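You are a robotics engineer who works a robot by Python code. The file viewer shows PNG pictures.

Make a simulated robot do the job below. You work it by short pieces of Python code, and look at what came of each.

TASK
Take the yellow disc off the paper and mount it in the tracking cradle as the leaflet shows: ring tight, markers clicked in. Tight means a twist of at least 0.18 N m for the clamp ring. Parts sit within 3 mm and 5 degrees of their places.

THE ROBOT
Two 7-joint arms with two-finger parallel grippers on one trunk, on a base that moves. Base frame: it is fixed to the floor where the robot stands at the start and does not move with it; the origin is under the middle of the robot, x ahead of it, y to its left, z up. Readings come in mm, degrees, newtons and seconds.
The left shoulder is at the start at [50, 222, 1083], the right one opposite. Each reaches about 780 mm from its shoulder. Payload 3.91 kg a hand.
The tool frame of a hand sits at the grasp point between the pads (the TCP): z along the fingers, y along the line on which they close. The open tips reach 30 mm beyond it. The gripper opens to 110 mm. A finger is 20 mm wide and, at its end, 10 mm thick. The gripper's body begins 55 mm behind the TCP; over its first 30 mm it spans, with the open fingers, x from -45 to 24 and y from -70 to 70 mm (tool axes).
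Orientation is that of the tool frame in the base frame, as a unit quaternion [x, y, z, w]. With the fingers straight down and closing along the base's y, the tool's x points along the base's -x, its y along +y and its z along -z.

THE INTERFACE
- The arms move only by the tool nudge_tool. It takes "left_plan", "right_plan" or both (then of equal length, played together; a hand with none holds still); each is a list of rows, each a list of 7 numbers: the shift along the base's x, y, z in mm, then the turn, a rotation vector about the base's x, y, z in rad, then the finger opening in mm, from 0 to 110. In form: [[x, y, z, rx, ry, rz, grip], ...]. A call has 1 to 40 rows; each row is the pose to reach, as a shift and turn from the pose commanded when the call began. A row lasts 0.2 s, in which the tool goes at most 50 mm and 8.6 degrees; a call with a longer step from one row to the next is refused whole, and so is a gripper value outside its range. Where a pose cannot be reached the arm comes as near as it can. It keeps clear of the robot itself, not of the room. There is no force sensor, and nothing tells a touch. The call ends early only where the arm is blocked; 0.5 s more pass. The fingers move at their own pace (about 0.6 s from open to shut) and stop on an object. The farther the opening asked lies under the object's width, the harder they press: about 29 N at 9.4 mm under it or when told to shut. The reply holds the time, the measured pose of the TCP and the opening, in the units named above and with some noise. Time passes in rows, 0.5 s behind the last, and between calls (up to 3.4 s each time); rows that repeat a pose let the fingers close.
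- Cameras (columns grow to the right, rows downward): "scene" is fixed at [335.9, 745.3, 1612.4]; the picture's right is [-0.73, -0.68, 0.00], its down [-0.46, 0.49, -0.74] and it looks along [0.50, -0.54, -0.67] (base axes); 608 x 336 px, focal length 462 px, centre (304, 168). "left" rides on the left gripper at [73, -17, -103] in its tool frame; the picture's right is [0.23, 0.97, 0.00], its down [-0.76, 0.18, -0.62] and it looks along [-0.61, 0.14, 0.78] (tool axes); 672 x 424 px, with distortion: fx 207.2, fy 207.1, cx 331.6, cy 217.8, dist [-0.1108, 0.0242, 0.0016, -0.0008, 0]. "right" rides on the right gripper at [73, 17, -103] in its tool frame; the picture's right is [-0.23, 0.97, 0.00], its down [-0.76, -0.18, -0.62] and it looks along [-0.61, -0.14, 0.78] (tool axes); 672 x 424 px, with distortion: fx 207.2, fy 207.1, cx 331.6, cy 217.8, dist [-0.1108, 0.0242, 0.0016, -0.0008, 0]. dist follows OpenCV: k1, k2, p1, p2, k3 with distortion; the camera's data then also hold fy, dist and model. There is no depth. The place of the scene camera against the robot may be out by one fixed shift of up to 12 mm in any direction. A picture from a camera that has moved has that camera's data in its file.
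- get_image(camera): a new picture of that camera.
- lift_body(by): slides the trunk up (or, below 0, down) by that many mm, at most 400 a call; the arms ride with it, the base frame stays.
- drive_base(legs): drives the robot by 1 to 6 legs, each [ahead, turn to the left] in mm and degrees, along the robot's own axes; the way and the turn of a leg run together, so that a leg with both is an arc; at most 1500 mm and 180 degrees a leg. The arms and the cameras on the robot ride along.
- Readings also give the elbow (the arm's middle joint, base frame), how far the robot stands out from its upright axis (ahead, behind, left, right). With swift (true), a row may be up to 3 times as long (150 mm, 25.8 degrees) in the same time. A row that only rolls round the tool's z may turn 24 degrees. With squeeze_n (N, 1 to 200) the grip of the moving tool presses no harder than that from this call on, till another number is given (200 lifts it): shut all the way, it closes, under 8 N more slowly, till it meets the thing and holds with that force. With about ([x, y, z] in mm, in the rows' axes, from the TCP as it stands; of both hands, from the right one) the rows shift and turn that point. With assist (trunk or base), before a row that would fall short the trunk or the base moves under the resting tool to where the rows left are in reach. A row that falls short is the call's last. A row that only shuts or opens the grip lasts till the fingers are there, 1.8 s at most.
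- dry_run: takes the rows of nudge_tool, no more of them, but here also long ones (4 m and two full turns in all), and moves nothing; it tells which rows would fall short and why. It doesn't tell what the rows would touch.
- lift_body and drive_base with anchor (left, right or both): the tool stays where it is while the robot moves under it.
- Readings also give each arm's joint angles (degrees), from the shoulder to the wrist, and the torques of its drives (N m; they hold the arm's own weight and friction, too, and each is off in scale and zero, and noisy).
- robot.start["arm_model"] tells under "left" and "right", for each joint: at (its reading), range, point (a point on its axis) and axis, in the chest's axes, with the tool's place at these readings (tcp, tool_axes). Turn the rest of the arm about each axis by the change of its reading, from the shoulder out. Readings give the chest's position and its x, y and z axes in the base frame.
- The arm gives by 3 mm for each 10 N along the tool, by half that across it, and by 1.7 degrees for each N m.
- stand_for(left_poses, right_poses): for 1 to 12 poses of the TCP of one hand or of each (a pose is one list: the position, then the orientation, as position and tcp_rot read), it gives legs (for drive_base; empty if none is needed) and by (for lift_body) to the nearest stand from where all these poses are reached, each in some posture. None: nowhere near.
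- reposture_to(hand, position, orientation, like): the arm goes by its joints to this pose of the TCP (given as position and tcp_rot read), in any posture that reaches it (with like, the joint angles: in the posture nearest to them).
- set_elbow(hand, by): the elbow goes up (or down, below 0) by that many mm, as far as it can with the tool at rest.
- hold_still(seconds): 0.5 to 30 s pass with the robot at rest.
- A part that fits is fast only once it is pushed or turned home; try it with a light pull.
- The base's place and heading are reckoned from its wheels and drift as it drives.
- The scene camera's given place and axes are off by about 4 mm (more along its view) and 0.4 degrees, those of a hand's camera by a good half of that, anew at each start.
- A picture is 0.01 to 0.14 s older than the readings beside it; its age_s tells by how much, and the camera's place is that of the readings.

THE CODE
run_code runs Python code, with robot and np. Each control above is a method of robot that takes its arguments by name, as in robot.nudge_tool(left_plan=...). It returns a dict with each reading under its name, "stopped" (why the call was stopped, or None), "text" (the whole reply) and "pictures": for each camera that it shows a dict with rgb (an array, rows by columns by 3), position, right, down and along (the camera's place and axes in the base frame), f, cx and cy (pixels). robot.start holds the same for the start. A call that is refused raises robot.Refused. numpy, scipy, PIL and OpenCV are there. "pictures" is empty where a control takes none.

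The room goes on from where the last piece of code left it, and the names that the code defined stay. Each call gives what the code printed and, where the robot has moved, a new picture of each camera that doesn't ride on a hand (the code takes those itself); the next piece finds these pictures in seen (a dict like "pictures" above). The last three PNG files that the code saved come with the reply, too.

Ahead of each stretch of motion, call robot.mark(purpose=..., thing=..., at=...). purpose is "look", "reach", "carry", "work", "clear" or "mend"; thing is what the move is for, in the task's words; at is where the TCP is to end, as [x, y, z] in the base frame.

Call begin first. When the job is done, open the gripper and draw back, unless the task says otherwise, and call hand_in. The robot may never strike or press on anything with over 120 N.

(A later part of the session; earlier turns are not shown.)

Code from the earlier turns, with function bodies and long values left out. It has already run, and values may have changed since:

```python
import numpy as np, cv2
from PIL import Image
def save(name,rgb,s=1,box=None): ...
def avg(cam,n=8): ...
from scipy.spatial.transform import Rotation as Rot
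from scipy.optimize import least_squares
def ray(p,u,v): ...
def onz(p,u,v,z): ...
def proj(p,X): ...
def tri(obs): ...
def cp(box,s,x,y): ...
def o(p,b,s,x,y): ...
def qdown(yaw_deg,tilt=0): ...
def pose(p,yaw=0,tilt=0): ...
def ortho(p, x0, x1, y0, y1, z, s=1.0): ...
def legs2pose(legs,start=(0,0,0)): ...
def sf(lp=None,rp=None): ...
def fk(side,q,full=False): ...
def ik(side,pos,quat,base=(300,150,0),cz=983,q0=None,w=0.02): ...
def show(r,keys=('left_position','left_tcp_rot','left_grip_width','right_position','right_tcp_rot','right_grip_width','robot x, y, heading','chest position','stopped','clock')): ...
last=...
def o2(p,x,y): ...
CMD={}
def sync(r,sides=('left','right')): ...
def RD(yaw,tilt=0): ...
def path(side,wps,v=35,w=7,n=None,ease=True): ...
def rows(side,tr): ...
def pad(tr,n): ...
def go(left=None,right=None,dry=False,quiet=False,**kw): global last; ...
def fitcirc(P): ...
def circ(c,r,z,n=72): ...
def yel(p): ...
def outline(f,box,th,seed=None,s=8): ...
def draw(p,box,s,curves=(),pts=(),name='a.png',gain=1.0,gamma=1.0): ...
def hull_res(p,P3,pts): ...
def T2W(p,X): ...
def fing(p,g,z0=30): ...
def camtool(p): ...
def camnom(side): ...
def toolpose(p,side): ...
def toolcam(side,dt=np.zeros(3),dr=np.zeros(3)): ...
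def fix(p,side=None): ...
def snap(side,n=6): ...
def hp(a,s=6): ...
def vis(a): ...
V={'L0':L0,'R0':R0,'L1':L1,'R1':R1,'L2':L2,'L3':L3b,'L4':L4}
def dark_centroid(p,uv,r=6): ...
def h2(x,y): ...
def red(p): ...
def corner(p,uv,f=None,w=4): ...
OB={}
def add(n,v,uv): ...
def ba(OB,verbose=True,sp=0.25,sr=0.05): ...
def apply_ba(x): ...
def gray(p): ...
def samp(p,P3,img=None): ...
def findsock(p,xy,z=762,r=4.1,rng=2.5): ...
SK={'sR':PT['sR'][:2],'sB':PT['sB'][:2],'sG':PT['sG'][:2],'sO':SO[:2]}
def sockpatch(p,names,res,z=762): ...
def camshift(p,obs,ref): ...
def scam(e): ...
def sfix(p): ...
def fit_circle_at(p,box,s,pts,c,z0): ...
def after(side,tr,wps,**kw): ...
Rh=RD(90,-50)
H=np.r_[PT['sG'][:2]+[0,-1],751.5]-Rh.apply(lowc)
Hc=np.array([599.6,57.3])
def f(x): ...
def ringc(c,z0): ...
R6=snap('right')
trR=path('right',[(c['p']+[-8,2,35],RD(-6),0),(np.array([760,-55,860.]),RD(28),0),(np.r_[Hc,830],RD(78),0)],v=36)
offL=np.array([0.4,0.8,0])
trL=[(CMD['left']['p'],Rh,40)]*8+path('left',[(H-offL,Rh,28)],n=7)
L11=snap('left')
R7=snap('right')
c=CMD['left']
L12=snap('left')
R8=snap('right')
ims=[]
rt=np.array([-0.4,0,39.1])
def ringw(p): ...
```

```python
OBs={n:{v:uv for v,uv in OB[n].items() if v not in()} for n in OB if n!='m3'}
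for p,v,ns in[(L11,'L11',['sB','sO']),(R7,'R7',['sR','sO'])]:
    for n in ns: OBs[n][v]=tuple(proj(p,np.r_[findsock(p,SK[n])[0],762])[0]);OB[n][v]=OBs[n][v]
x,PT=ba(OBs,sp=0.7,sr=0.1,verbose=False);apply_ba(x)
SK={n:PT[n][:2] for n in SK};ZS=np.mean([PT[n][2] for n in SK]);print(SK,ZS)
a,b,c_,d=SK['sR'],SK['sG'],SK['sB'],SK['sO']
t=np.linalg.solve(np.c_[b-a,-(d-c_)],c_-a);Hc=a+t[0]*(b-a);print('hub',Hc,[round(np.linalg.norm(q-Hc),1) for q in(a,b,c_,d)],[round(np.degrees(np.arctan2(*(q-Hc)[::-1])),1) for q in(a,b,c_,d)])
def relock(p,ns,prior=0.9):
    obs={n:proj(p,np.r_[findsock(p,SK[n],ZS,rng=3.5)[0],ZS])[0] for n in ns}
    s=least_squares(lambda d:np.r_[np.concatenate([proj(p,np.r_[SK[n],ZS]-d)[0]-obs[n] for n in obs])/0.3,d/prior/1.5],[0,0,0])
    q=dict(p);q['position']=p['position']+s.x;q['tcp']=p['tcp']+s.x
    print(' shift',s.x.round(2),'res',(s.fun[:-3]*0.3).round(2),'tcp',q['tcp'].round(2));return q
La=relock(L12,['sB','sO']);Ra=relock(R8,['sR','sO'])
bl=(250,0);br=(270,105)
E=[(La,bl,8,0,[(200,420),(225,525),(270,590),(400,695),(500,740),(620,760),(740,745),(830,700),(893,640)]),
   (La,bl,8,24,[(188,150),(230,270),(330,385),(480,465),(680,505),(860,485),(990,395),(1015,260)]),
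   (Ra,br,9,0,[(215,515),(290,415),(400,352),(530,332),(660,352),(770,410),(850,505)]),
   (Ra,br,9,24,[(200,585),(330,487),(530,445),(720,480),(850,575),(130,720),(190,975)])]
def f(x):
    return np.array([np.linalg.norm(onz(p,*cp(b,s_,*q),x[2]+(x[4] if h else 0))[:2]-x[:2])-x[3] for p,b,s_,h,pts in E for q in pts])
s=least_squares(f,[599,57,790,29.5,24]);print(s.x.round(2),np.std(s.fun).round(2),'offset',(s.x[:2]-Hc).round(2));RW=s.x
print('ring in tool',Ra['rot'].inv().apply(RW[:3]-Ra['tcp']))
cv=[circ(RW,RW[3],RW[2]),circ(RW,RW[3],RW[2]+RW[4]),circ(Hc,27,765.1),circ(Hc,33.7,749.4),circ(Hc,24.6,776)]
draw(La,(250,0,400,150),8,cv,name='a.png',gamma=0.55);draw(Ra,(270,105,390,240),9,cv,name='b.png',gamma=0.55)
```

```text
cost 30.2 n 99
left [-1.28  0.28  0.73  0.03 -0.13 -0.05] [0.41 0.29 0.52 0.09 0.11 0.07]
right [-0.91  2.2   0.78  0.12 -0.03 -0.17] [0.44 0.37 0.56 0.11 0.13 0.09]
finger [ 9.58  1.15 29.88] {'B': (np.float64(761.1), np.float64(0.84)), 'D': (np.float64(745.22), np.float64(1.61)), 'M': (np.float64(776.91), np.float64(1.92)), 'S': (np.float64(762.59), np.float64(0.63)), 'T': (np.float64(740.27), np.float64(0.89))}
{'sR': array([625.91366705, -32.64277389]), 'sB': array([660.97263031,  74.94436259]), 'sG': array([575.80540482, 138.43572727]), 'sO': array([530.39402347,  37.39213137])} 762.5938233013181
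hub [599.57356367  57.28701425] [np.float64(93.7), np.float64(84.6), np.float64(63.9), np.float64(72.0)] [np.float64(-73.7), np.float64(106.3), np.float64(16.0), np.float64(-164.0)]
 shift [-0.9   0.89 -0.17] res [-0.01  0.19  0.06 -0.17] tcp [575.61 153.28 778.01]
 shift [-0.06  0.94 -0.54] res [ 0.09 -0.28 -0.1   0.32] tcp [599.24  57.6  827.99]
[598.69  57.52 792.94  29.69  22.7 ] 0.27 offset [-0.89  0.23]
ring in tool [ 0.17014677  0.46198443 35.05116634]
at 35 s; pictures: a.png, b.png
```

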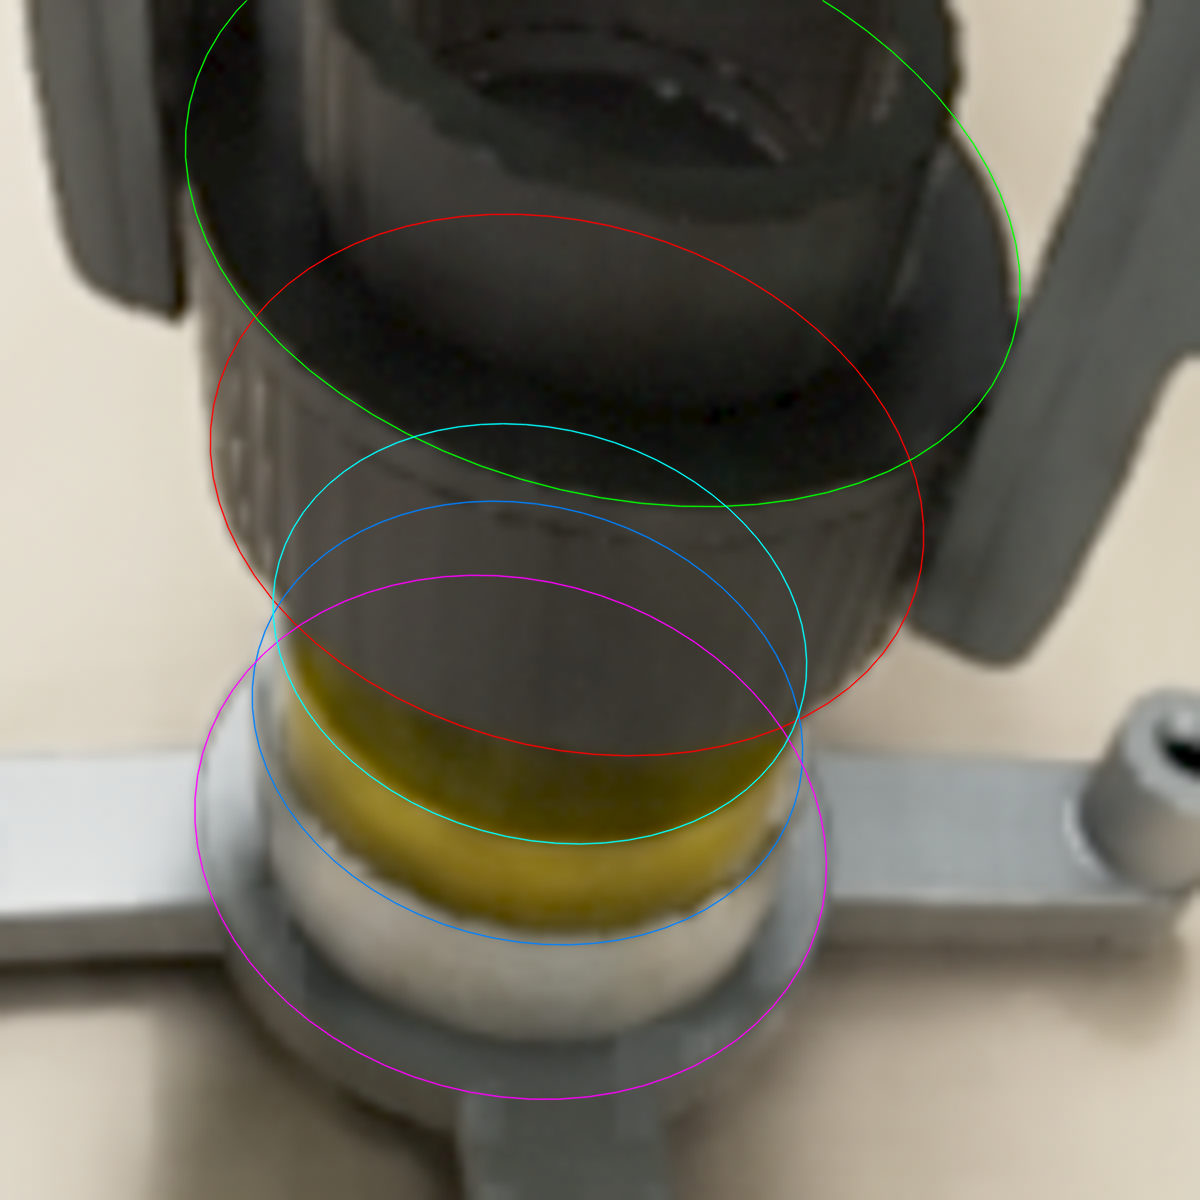

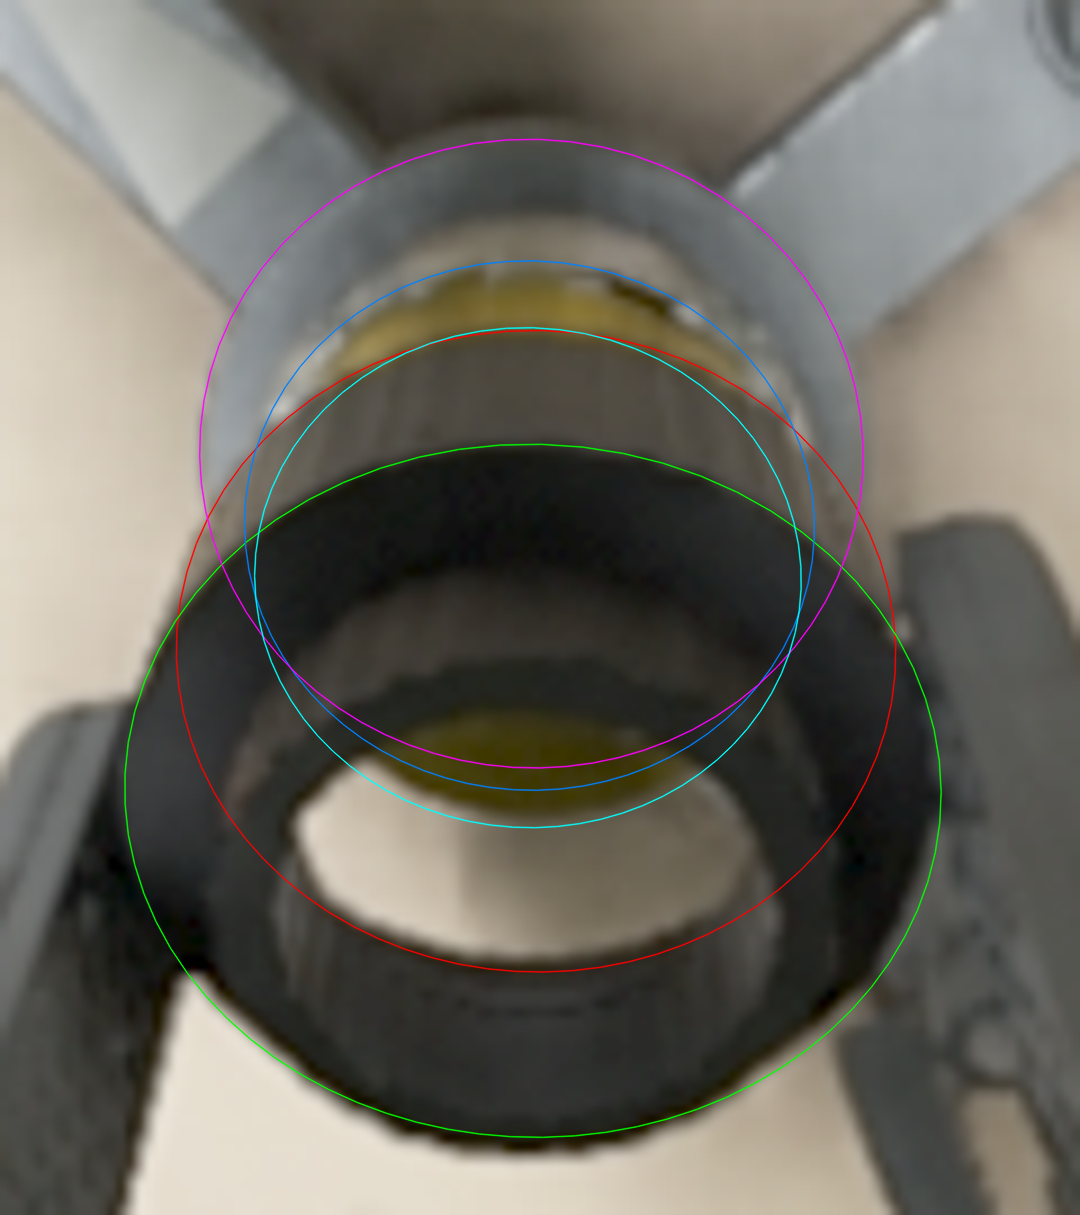

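```python
robot.mark(purpose='carry',thing='clamp ring',at=[599.6,57.3,800.])
go(right=path('right',[(CMD['right']['p']+[0.7,-0.1,-25],None,0)],v=10))
def ringfit_auto(La,z0,c0=None,r=29.7,h=22.7):
    pass
def look2(tag=None):
    global La,Ra,Lr,Rr
    Lr=snap('left');Rr=snap('right')
    La=relock(Lr,['sB','sO'])
    return La
look2();Ra=relock(Rr,['sR','sO'])
RT=np.array([0.17,0.46,35.05])
RW=T2W(Ra,RT);print(RW,RW[:2]-Hc)
cv=[circ(RW,29.7,RW[2]),circ(RW,29.7,RW[2]+22.7),circ(Hc,27,765.1),circ(Hc,33.7,749.4)]
draw(La,(250,20,400,150),8,cv,name='a.png',gamma=0.55);draw(Ra,(270,105,390,240),9,cv,name='b.png',gamma=0.55)
```

```text
right pos [599.9, 58.1, 805.3] err [-0.4  0.9  0.3] rot err [-0.06  0.25 -0.09] grip 59.7 
  q [77.9, 18.9, -97.3, 117.8, -105.3, 85.6, -158.7] tau [10.48, -0.43, 7.36, 2.72, 0.03, -0.05, 0.2]
stopped None chest [301.5, 77.7, 1084.7] t 36.0
left tcp(cam) [576.04 153.8  779.71] - cmd [0.96 0.12 1.58] rot [ 0.18 -0.21 -0.36]
right tcp(cam) [601.39  57.21 804.29] - cmd [ 1.09  0.01 -0.71] rot [-0.09  0.19 -0.18]
 shift [-0.53 -0.26 -1.47] res [ 0.08  0.1  -0.06 -0.1 ] tcp [575.5  153.54 778.25]
 shift [-0.79  0.98 -0.54] res [ 0.05 -0.09 -0.03  0.1 ] tcp [600.6   58.19 803.75]
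[599.99807061  58.0641999  768.69899055] [0.42450694 0.77718565]
at 36 s; pictures: scene, a.png, b.png
```

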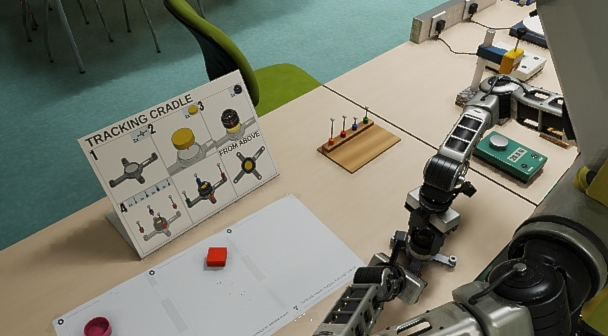

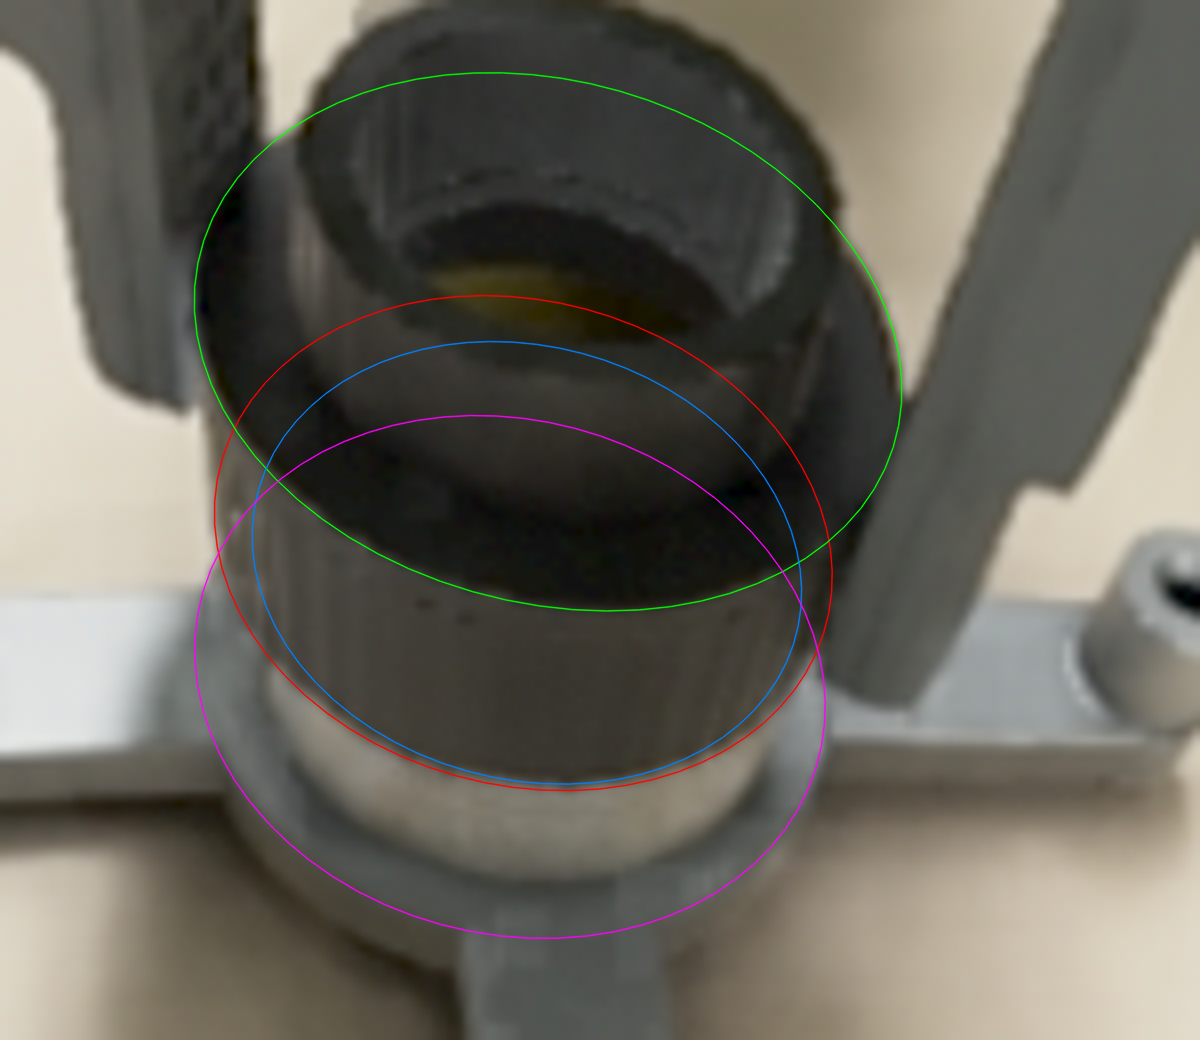

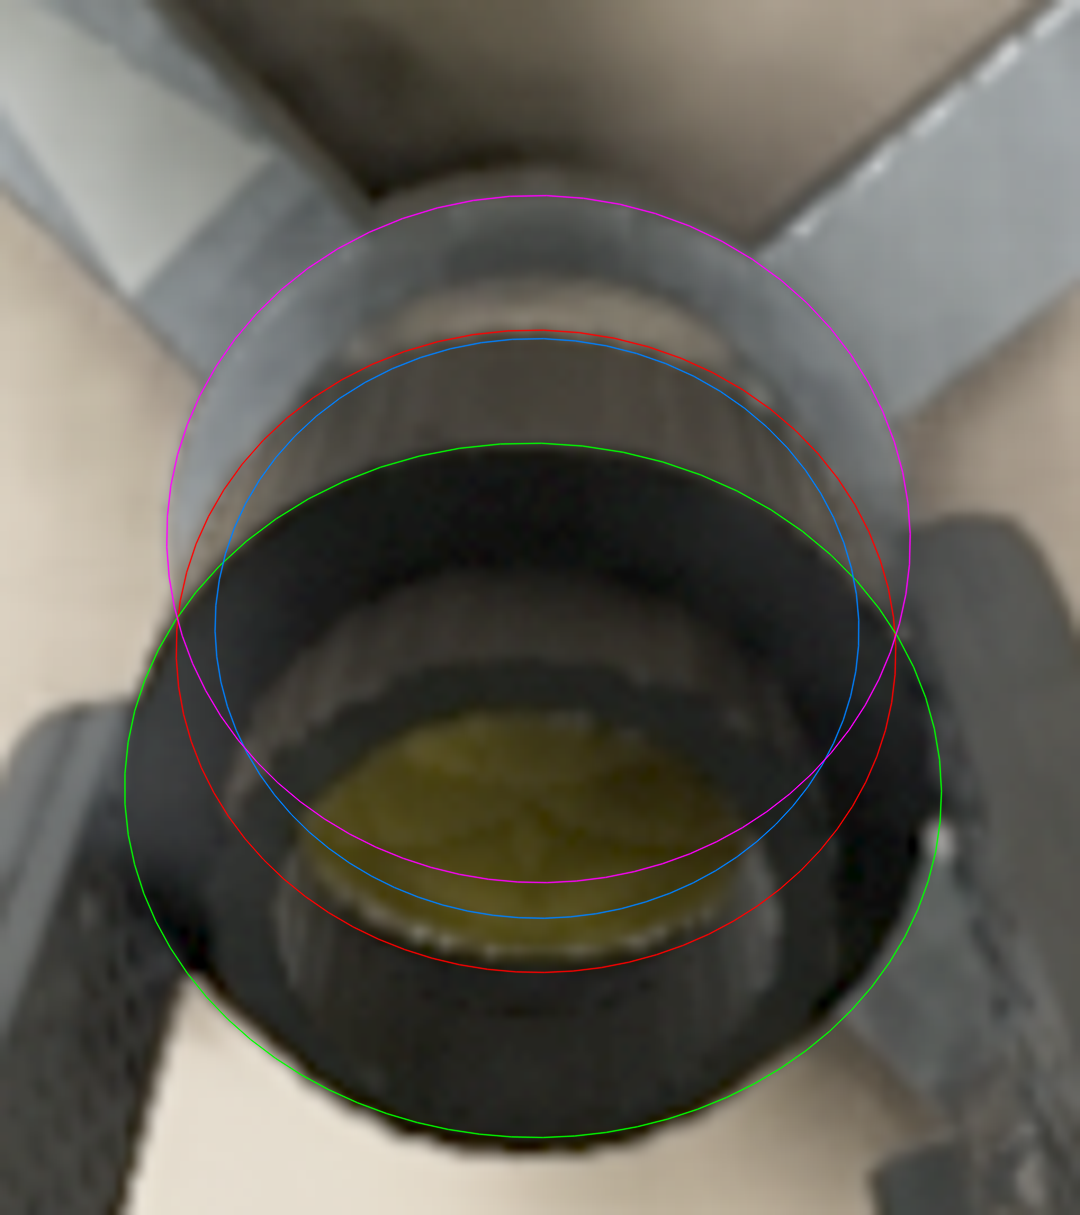

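```python
def arc(c,r,z,a0,a1,n=40):
    a=np.radians(np.linspace(a0,a1,n));return np.c_[c[0]+r*np.cos(a),c[1]+r*np.sin(a),np.full(n,z)]
def ringz(La,c=None,a0=65,a1=125,zr=(750,775)):
    c=Hc if c is None else c
    zs=np.arange(zr[0],zr[1],0.1)
    g=np.array([np.median(samp(La,arc(c,29.5,z-0.6,a0,a1))-samp(La,arc(c,29.5,z+0.6,a0,a1))) for z in zs])
    i=np.argmax(g);w=g>0.7*g[i];w&=np.abs(zs-zs[i])<1.5
    return round(float((zs[w]*g[w]).sum()/g[w].sum()),2),round(float(g[i]),1)
print('before',ringz(La))
robot.mark(purpose='work',thing='clamp ring',at=[599.6,57.3,797.])
c=CMD['right'];p0=c['p']+[-0.2,-0.4,0]
go(right=[(p0+[0,0,-z],c['R'],0) for z in (2,4,6,7.5)])
look2();Ra=relock(Rr,['sR','sO']);print('ring z',ringz(La),T2W(Ra,RT))
z=ringz(La)[0]
cv=[circ(Hc,29.5,z),circ(Hc,29.5,z+22.7),circ(Hc,33.7,749.4)]
draw(La,(250,20,400,150),8,cv,name='a.png',gamma=0.55)
```

```text
before (768.06, 21.8)
right pos [600.5, 57.1, 799.4] err [0.4 0.3 1.9] rot err [ 0.    0.   -0.34] grip 59.7 
  q [77.3, 19.0, -98.1, 117.6, -106.3, 85.0, -158.7] tau [9.58, 0.78, 6.15, 3.3, 0.23, 0.21, 0.27]
stopped None chest [301.4, 77.7, 1084.7] t 37.0
left tcp(cam) [575.98 153.77 779.73] - cmd [0.91 0.08 1.59] rot [ 0.16 -0.18 -0.36]
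right tcp(cam) [599.7   58.34 799.48] - cmd [-0.4   1.54  1.98] rot [-0.07  0.07 -0.18]
 shift [-0.77 -0.16 -1.17] res [ 0.06 -0.05 -0.05  0.08] tcp [575.22 153.61 778.56]
 shift [-0.45 -0.31 -1.38] res [ 0.17 -0.82 -0.27  0.85] tcp [599.25  58.03 798.09]
ring z (761.94, 13.0) [598.7193424   57.91459437 763.04332166]
at 37 s; pictures: scene, a.png
```

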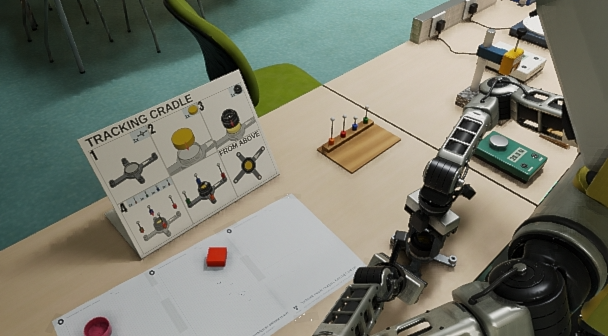

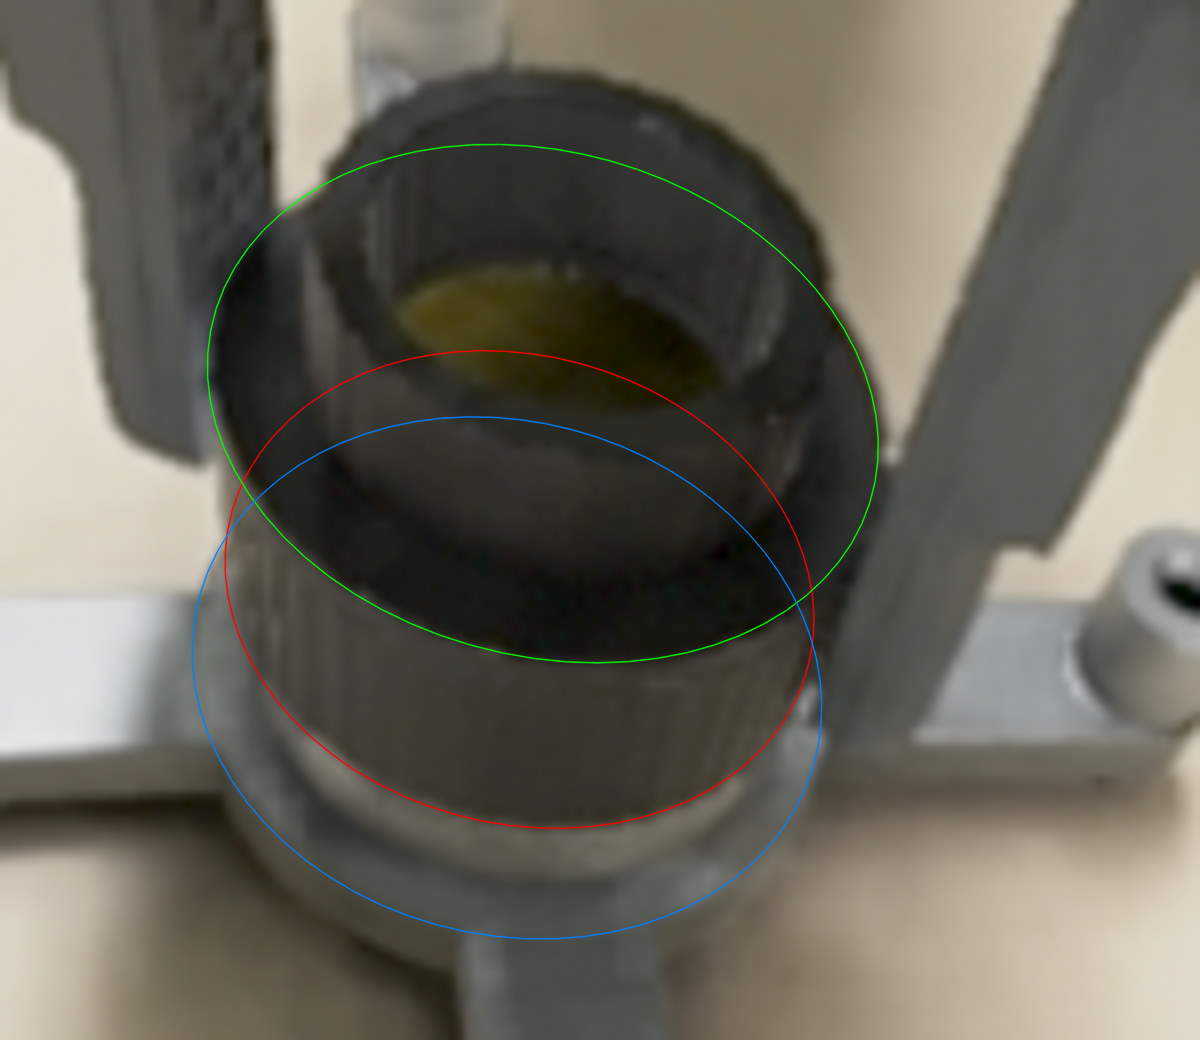

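```python
def turn(deg,dz,step=14,g=0):
    c=CMD['right'];n=int(np.ceil(abs(deg)/step))+1
    w=np.ones(n);w[0]=w[-1]=0.5;t=np.cumsum(w)/w.sum()
    return [(c['p']+[0,0,dz*k],Rot.from_euler('z',deg*k,degrees=True)*c['R'],g) for k in t]
r=go(right=turn(-320,-2.5,20),dry=True)
try:
    go(right=turn(-130,-1.0,16),squeeze_n=11)
except robot.Refused as e:
    print('refused',e)
look2();print('ring z',ringz(La))
z=ringz(La)[0]
cv=[circ(Hc,29.5,z),circ(Hc,29.5,z+22.7),circ(Hc,33.7,749.4)]
draw(La,(210,0,440,220),5,cv,name='a.png',gamma=0.55);save('right.png',Rr['rgb'],2)
```

```text
right hand would fall short: row 10, 11, 12, 13, 14, 15, 16, 17 (row 10: joint 7 at its end (1 is at the shoulder); short by 0.0 mm and 151.0 degrees; another posture of the arm reaches the last pose; with assist the robot looks for a place from which the rows are in reach)
right pos [600.0, 57.0, 797.6] err [-0.1  0.2  1.1] rot err [0.31 0.11 0.05] grip 59.5 
  q [64.5, 19.6, -86.2, 117.7, -113.6, 96.3, -33.3] tau [9.04, 0.98, 5.85, 2.53, -0.25, 0.37, 0.28]
stopped None chest [301.2, 77.7, 1084.8] t 39.4
left tcp(cam) [575.97 153.73 779.74] - cmd [0.9  0.04 1.6 ] rot [ 0.14 -0.18 -0.38]
right tcp(cam) [600.45  58.62 797.47] - cmd [0.35 1.82 0.97] rot [0.32 0.1  0.07]
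 shift [-0.76 -0.07 -1.22] res [ 0.06 -0.09 -0.05  0.12] tcp [575.21 153.66 778.52]
ring z (761.05, 11.8)
at 39 s; pictures: scene, a.png, right.png
```

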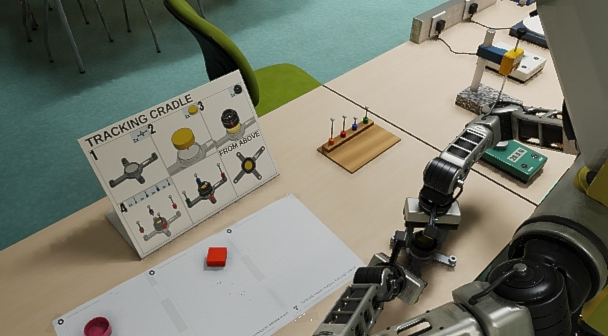

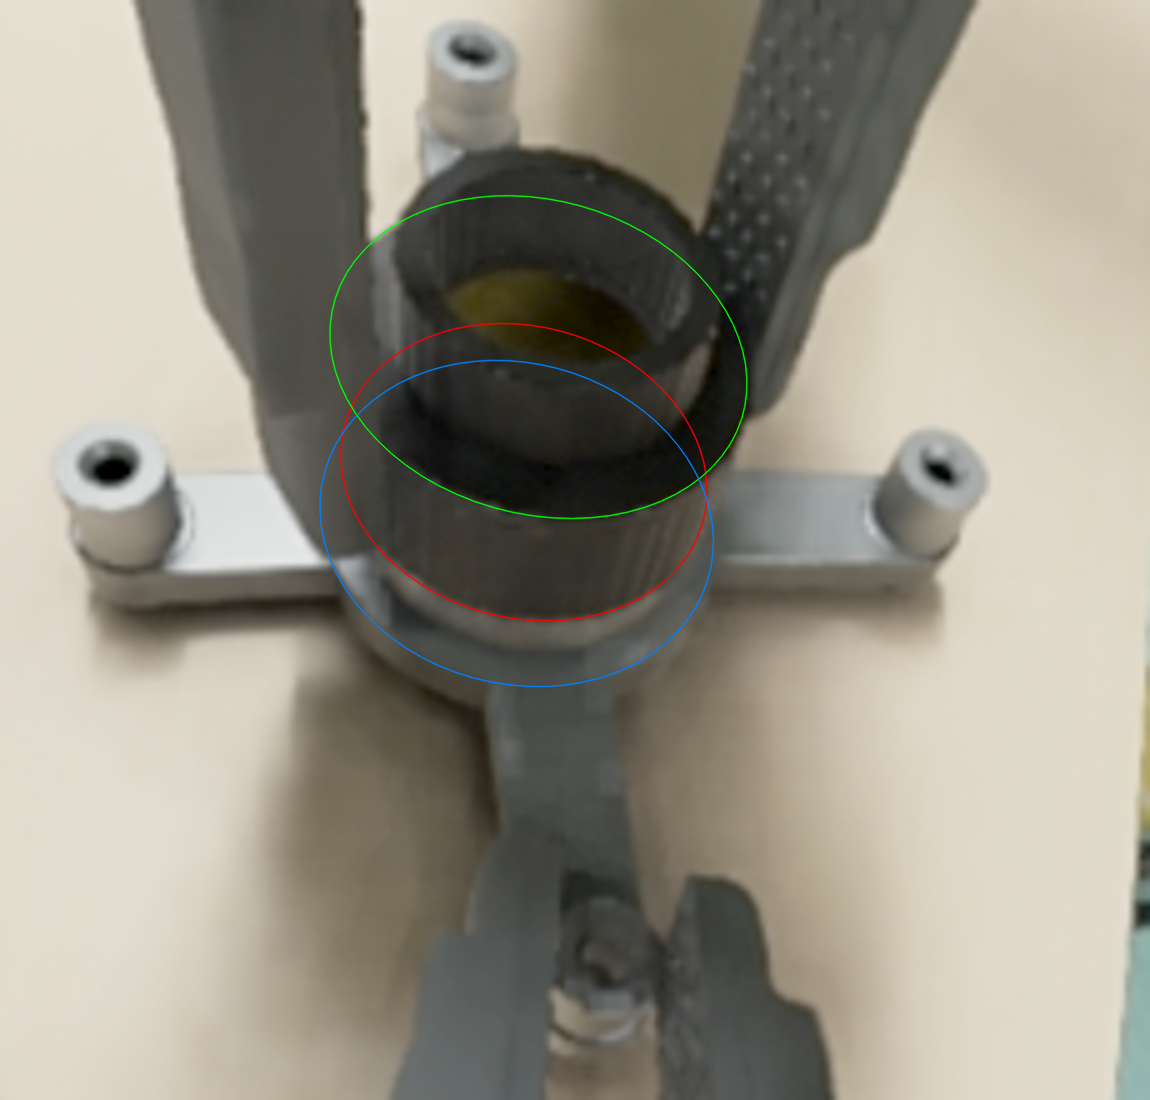

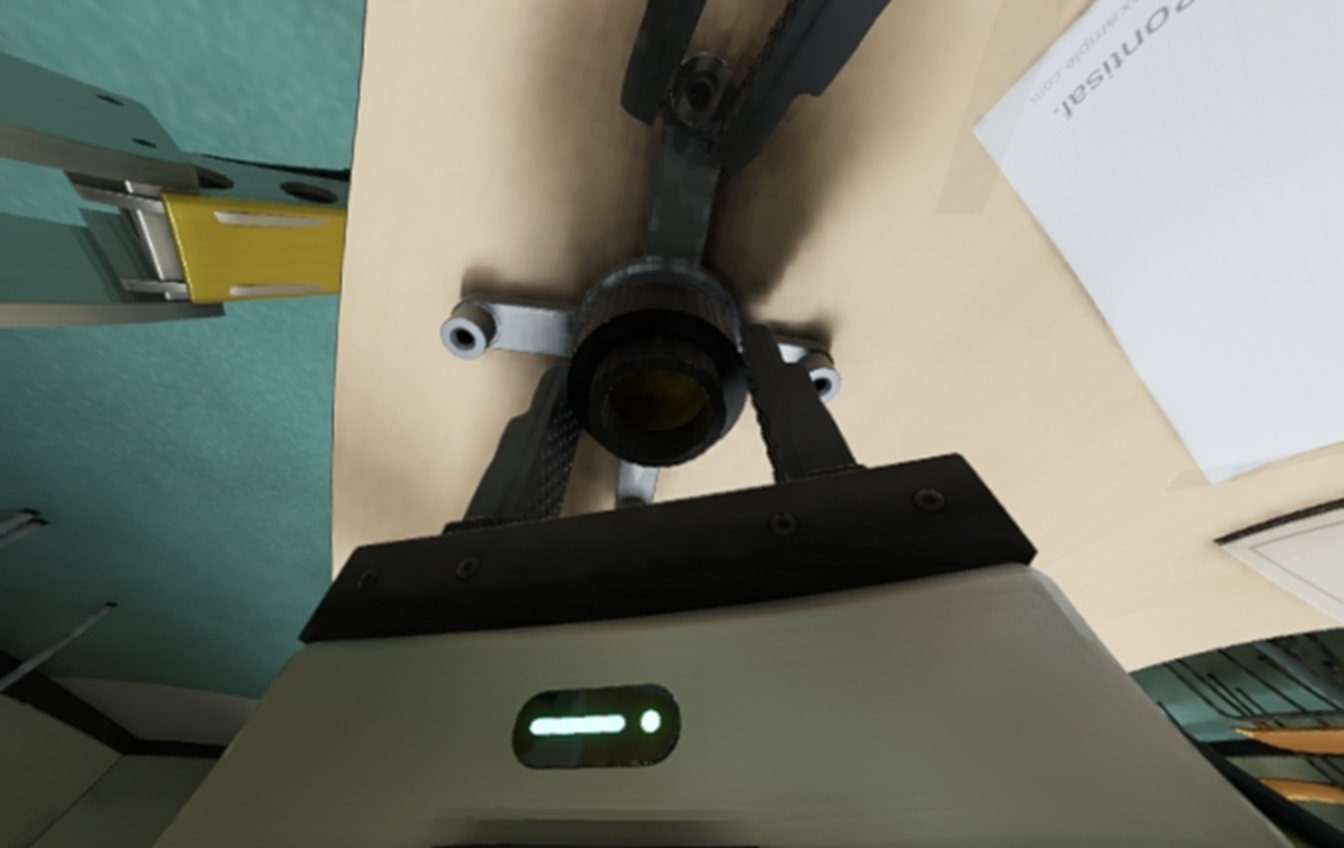

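```python
tr=turn(-172,-1.3,16)
r=go(right=tr,dry=True)
def ringlook():
    global z
    look2();z=ringz(La)[0];print('ring z',ringz(La))
    cv=[circ(Hc,29.5,z),circ(Hc,29.5,z+22.7),circ(Hc,33.7,749.4)]
    draw(La,(210,0,440,220),5,cv,name='a.png',gamma=0.55)
if 'every row is in reach' in r['text']:
    go(right=tr);ringlook()
```

```text
every row is in reach
right pos [598.7, 57.5, 796.8] err [-1.4  0.7  1.6] rot err [ 0.11 -0.04  0.06] grip 59.5 
  q [61.7, 19.2, -83.0, 117.9, -115.1, 99.5, 137.7] tau [8.62, -0.47, 6.1, 2.83, -0.1, 0.04, 0.28]
stopped None chest [300.9, 77.7, 1080.5] t 42.1
left tcp(cam) [576.01 153.69 779.73] - cmd [0.94 0.01 1.6 ] rot [ 0.17 -0.15 -0.38]
right tcp(cam) [599.54  57.33 797.44] - cmd [-0.56  0.53  2.24] rot [ 0.15 -0.04  0.11]
 shift [-0.79  0.07 -1.13] res [ 0.05 -0.06 -0.04  0.1 ] tcp [575.22 153.76 778.6 ]
ring z (760.1, 9.7)
at 42 s; pictures: scene, a.png
```

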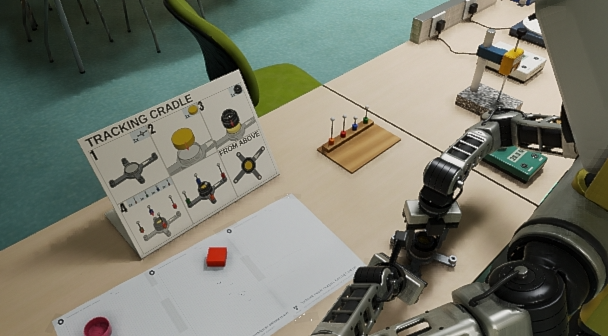

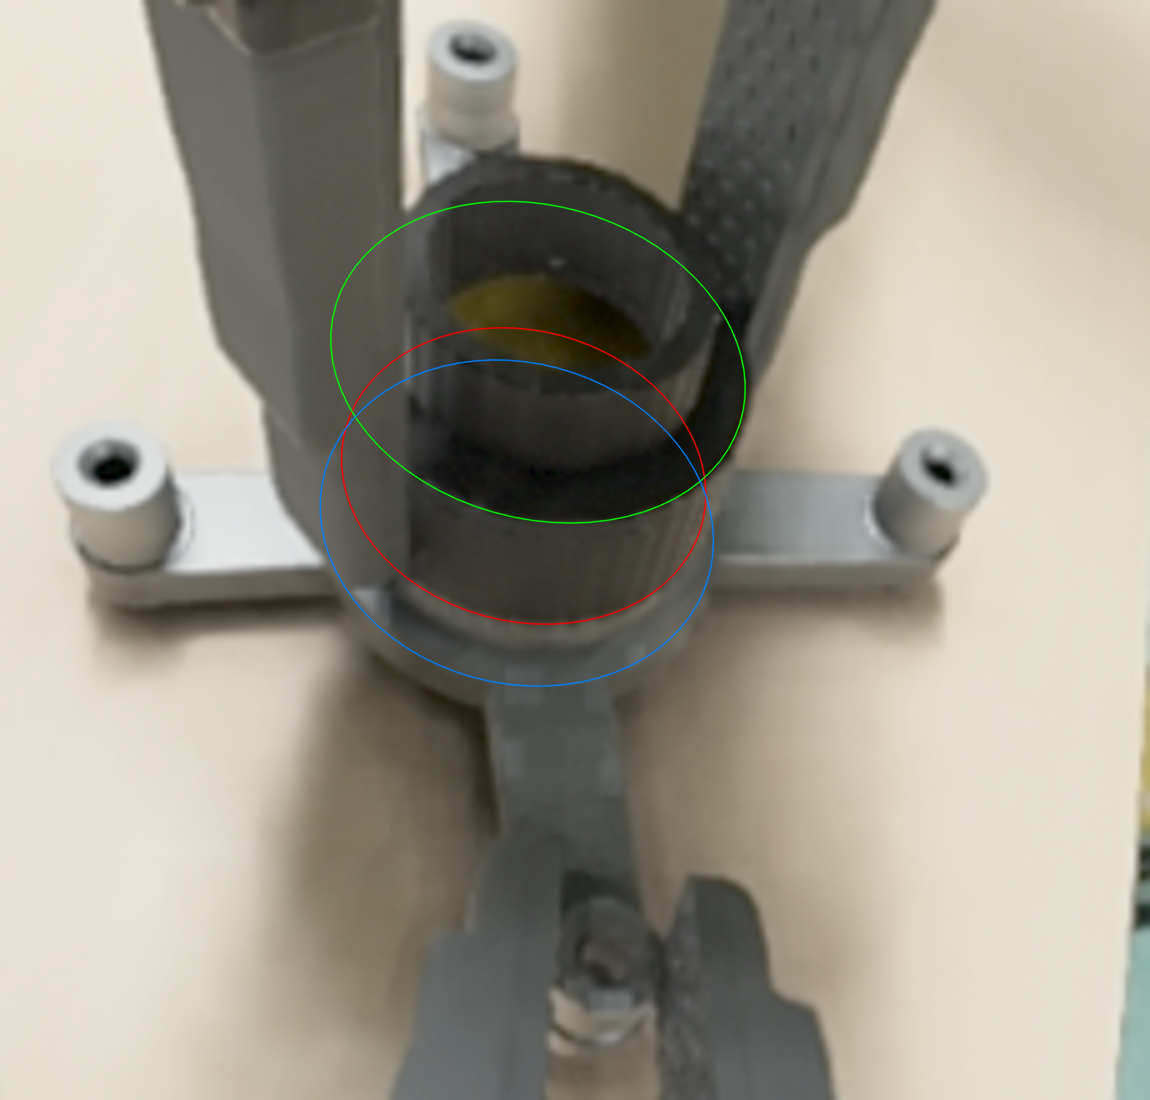

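```python
def regrip(back=300,dz=0.5):
    c=CMD['right']
    go(right=[(c['p'],c['R'],69)]+turn(back/2,dz,22,g=69),quiet=True)
    t=turn(back/2,0,22,g=69)
    r=go(right=t+[(t[-1][0],t[-1][1],0)]*2,squeeze_n=11)
    return r
robot.mark(purpose='work',thing='clamp ring',at=[599.6,57.3,794.])
regrip(298);ringlook()
go(right=turn(-160,-1.5,16));ringlook()
```

```text
right pos [599.0, 56.9, 794.9] err [-1.1  0.1 -0.8] rot err [ 0.16 -0.02 -0.01] grip 59.4 
  q [87.8, 16.9, -108.0, 117.8, -100.9, 74.3, -152.3] tau [11.19, 0.55, 7.43, 2.31, 0.07, -0.05, 0.19]
stopped None chest [301.2, 77.8, 1083.1] t 48.0
left tcp(cam) [575.92 153.7  779.73] - cmd [0.84 0.01 1.59] rot [ 0.17 -0.16 -0.38]
right tcp(cam) [600.93  57.05 795.62] - cmd [ 0.83  0.25 -0.08] rot [ 0.29  0.02 -0.09]
 shift [-0.16 -0.97 -2.05] res [ 0.12  0.15 -0.12 -0.19] tcp [575.76 152.73 777.68]
ring z (760.69, 9.8)
right pos [599.7, 58.2, 795.0] err [-0.4  1.4  0.8] rot err [ 0.56  0.1  -0.03] grip 59.4 
  q [76.3, 19.5, -97.1, 118.0, -107.0, 85.5, 4.8] tau [11.37, 2.27, 7.08, 2.74, -0.02, 1.09, 0.26]
stopped None chest [301.5, 78.0, 1080.5] t 50.6
left tcp(cam) [574.89 153.43 779.59] - cmd [-0.19 -0.26  1.45] rot [ 0.1  -0.08 -0.33]
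right tcp(cam) [600.88  57.16 794.28] - cmd [0.78 0.36 0.08] rot [ 0.48 -0.04 -0.03]
 shift [ 0.1   0.39 -0.82] res [ 0.   -0.25 -0.05  0.31] tcp [574.99 153.82 778.77]
ring z (759.04, 8.4)
at 51 s; pictures: scene, a.png
```

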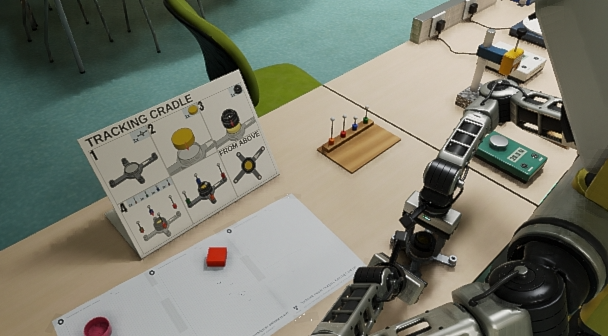

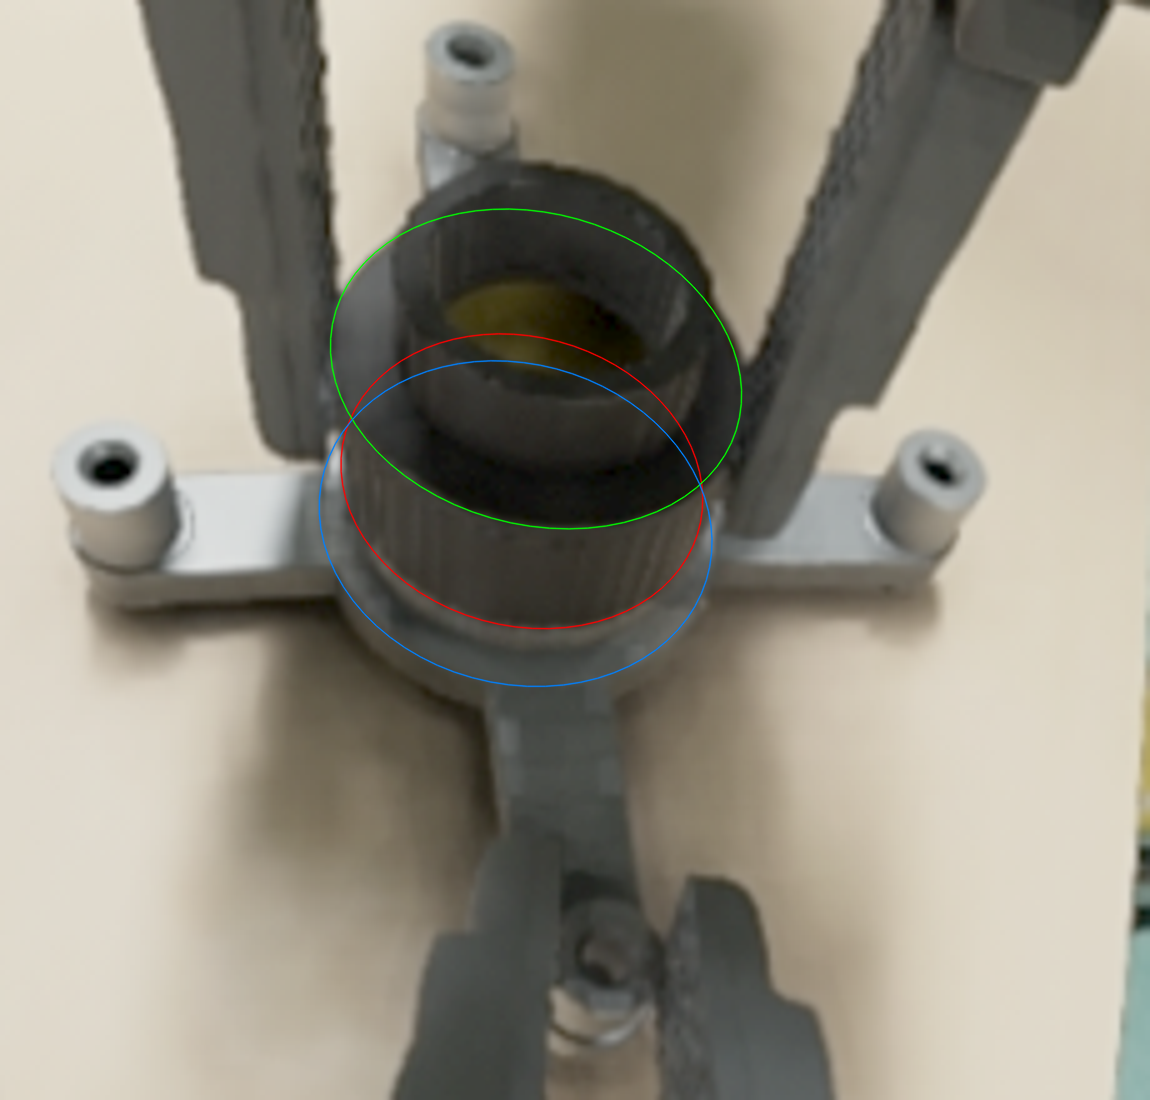

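```python
t=turn(-155,-1.0,16);t=[(p+np.array([0,0.6,0])*min(1,(i+1)/3),R,g) for i,(p,R,g) in enumerate(t)]
go(right=t);ringlook()
```

```text
right pos [600.5, 56.5, 793.8] err [ 0.4 -0.9  0.6] rot err [-0.16 -0.04 -0.34] grip 59.4 
  q [58.8, 18.8, -81.0, 117.5, -117.3, 101.6, 153.8] tau [9.74, -0.99, 6.86, 2.86, -0.5, -0.17, 0.27]
stopped None chest [301.1, 77.3, 1081.6] t 53.1
left tcp(cam) [574.82 153.35 779.56] - cmd [-0.25 -0.34  1.42] rot [ 0.16 -0.09 -0.3 ]
right tcp(cam) [600.45  55.65 794.11] - cmd [ 0.35 -1.75  0.91] rot [-0.14 -0.04 -0.32]
 shift [ 0.6  -0.3  -1.52] res [ 0.05 -0.15 -0.11  0.18] tcp [575.42 153.05 778.04]
ring z (758.9, 8.1)
at 53 s; pictures: scene, a.png
```

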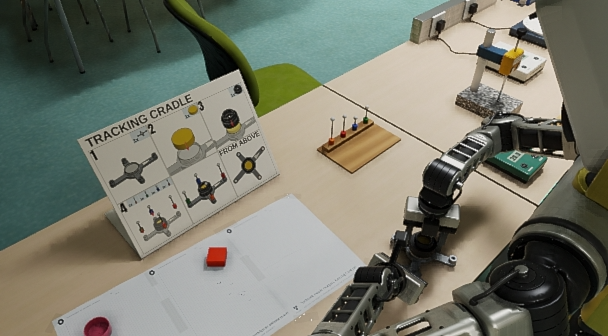

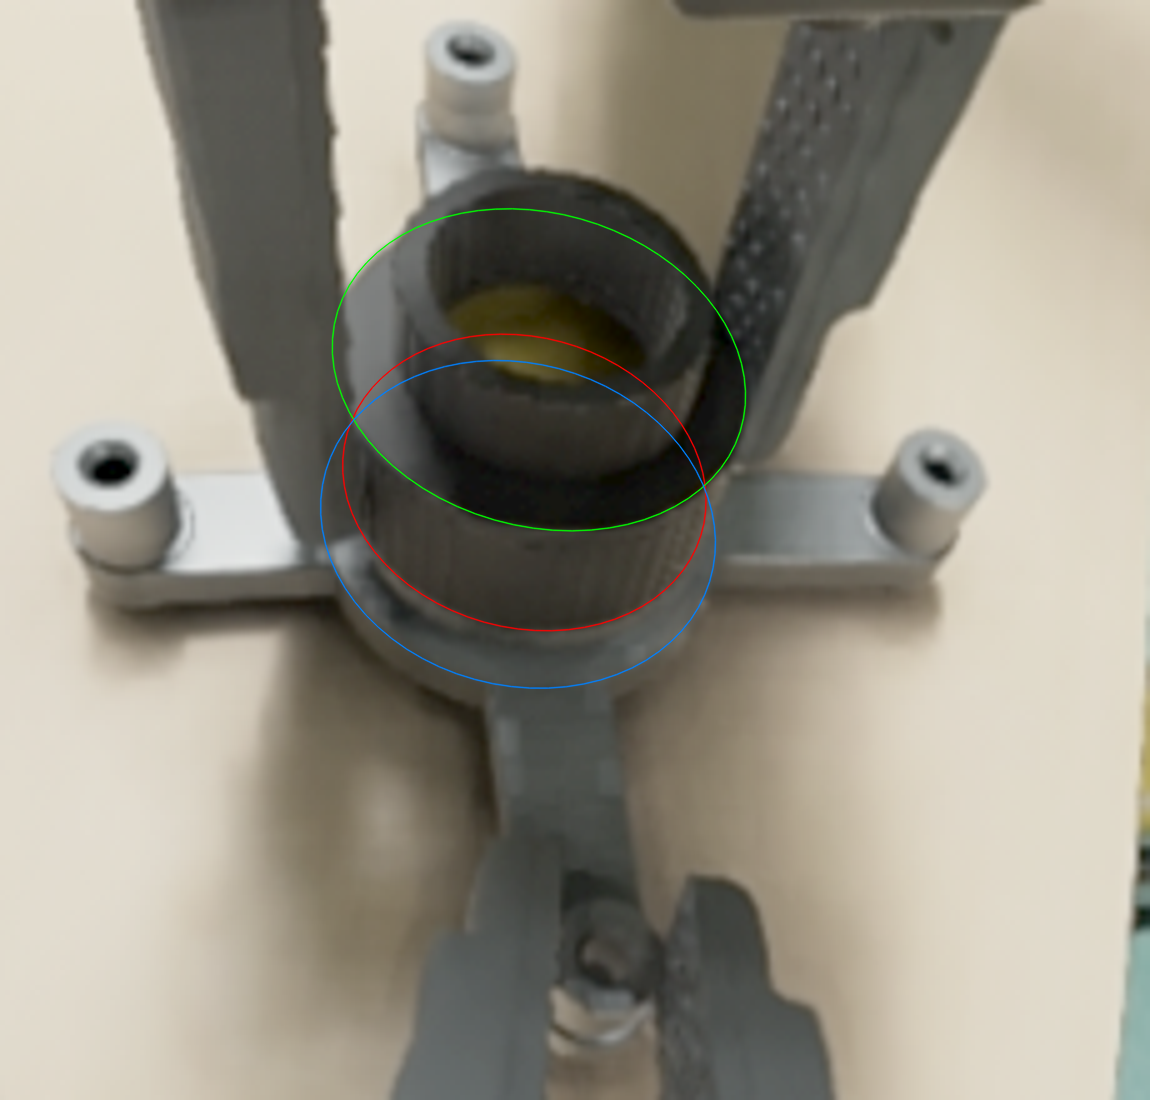

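```python
HIST=[]
Lfix=dict(La)
def topedge(rgb):
    g=rgb.astype(float).mean(2)[20:50,318:324].mean(1);d=-np.gradient(g);i=np.argmax(d);w=d[i-2:i+3].clip(0)
    return round(20+float((np.arange(i-2,i+3)*w).sum()/w.sum()),2)
def ringlook():
    global Lr,Rr
    Lr=snap('left');Rr=snap('right');q=dict(Lfix);q.pop('gray',None);q['rgb']=Lr['rgb'];z=ringz(q)[0]
    print('ring z',z,'top edge px',topedge(Lr['rgb']),'left tau',last['left_joint torques']);HIST.append((Lr,Rr,last))
    draw(q,(210,0,440,220),5,[circ(Hc,29.5,z),circ(Hc,29.5,z+22.7),circ(Hc,33.7,749.4)],name='a.png',gamma=0.55)
print(topedge(Lr['rgb']))
regrip(312,0.8)
go(right=turn(-158,-1.2,16));ringlook()
```

```text
33.45
right pos [599.9, 57.5, 793.5] err [-0.2  0.1 -0.5] rot err [ 0.    0.   -0.22] grip 59.5 
  q [89.2, 16.3, -109.2, 117.8, -100.1, 73.1, -148.8] tau [10.67, 0.96, 7.3, 2.48, 0.07, 0.08, 0.21]
stopped None chest [302.0, 77.3, 1079.8] t 59.4
right pos [600.4, 57.9, 792.5] err [ 0.3  0.5 -0.3] rot err [-0.25  0.07 -0.25] grip 59.5 
  q [76.7, 19.0, -97.7, 117.6, -106.8, 85.5, 6.3] tau [11.19, 0.02, 7.29, 2.93, 0.05, 0.03, 0.22]
stopped None chest [302.1, 77.3, 1079.8] t 62.5
left tcp(cam) [574.82 153.45 779.56] - cmd [-0.26 -0.24  1.42] rot [ 0.15 -0.09 -0.33]
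right tcp(cam) [599.86  57.26 793.1 ] - cmd [-0.24 -0.14  0.3 ] rot [-0.16 -0.02 -0.17]
ring z 758.0 top edge px 34.53 left tau [6.73, 2.29, 4.16, 3.32, 0.08, -0.47, 0.01]
at 62 s; pictures: scene, a.png
```

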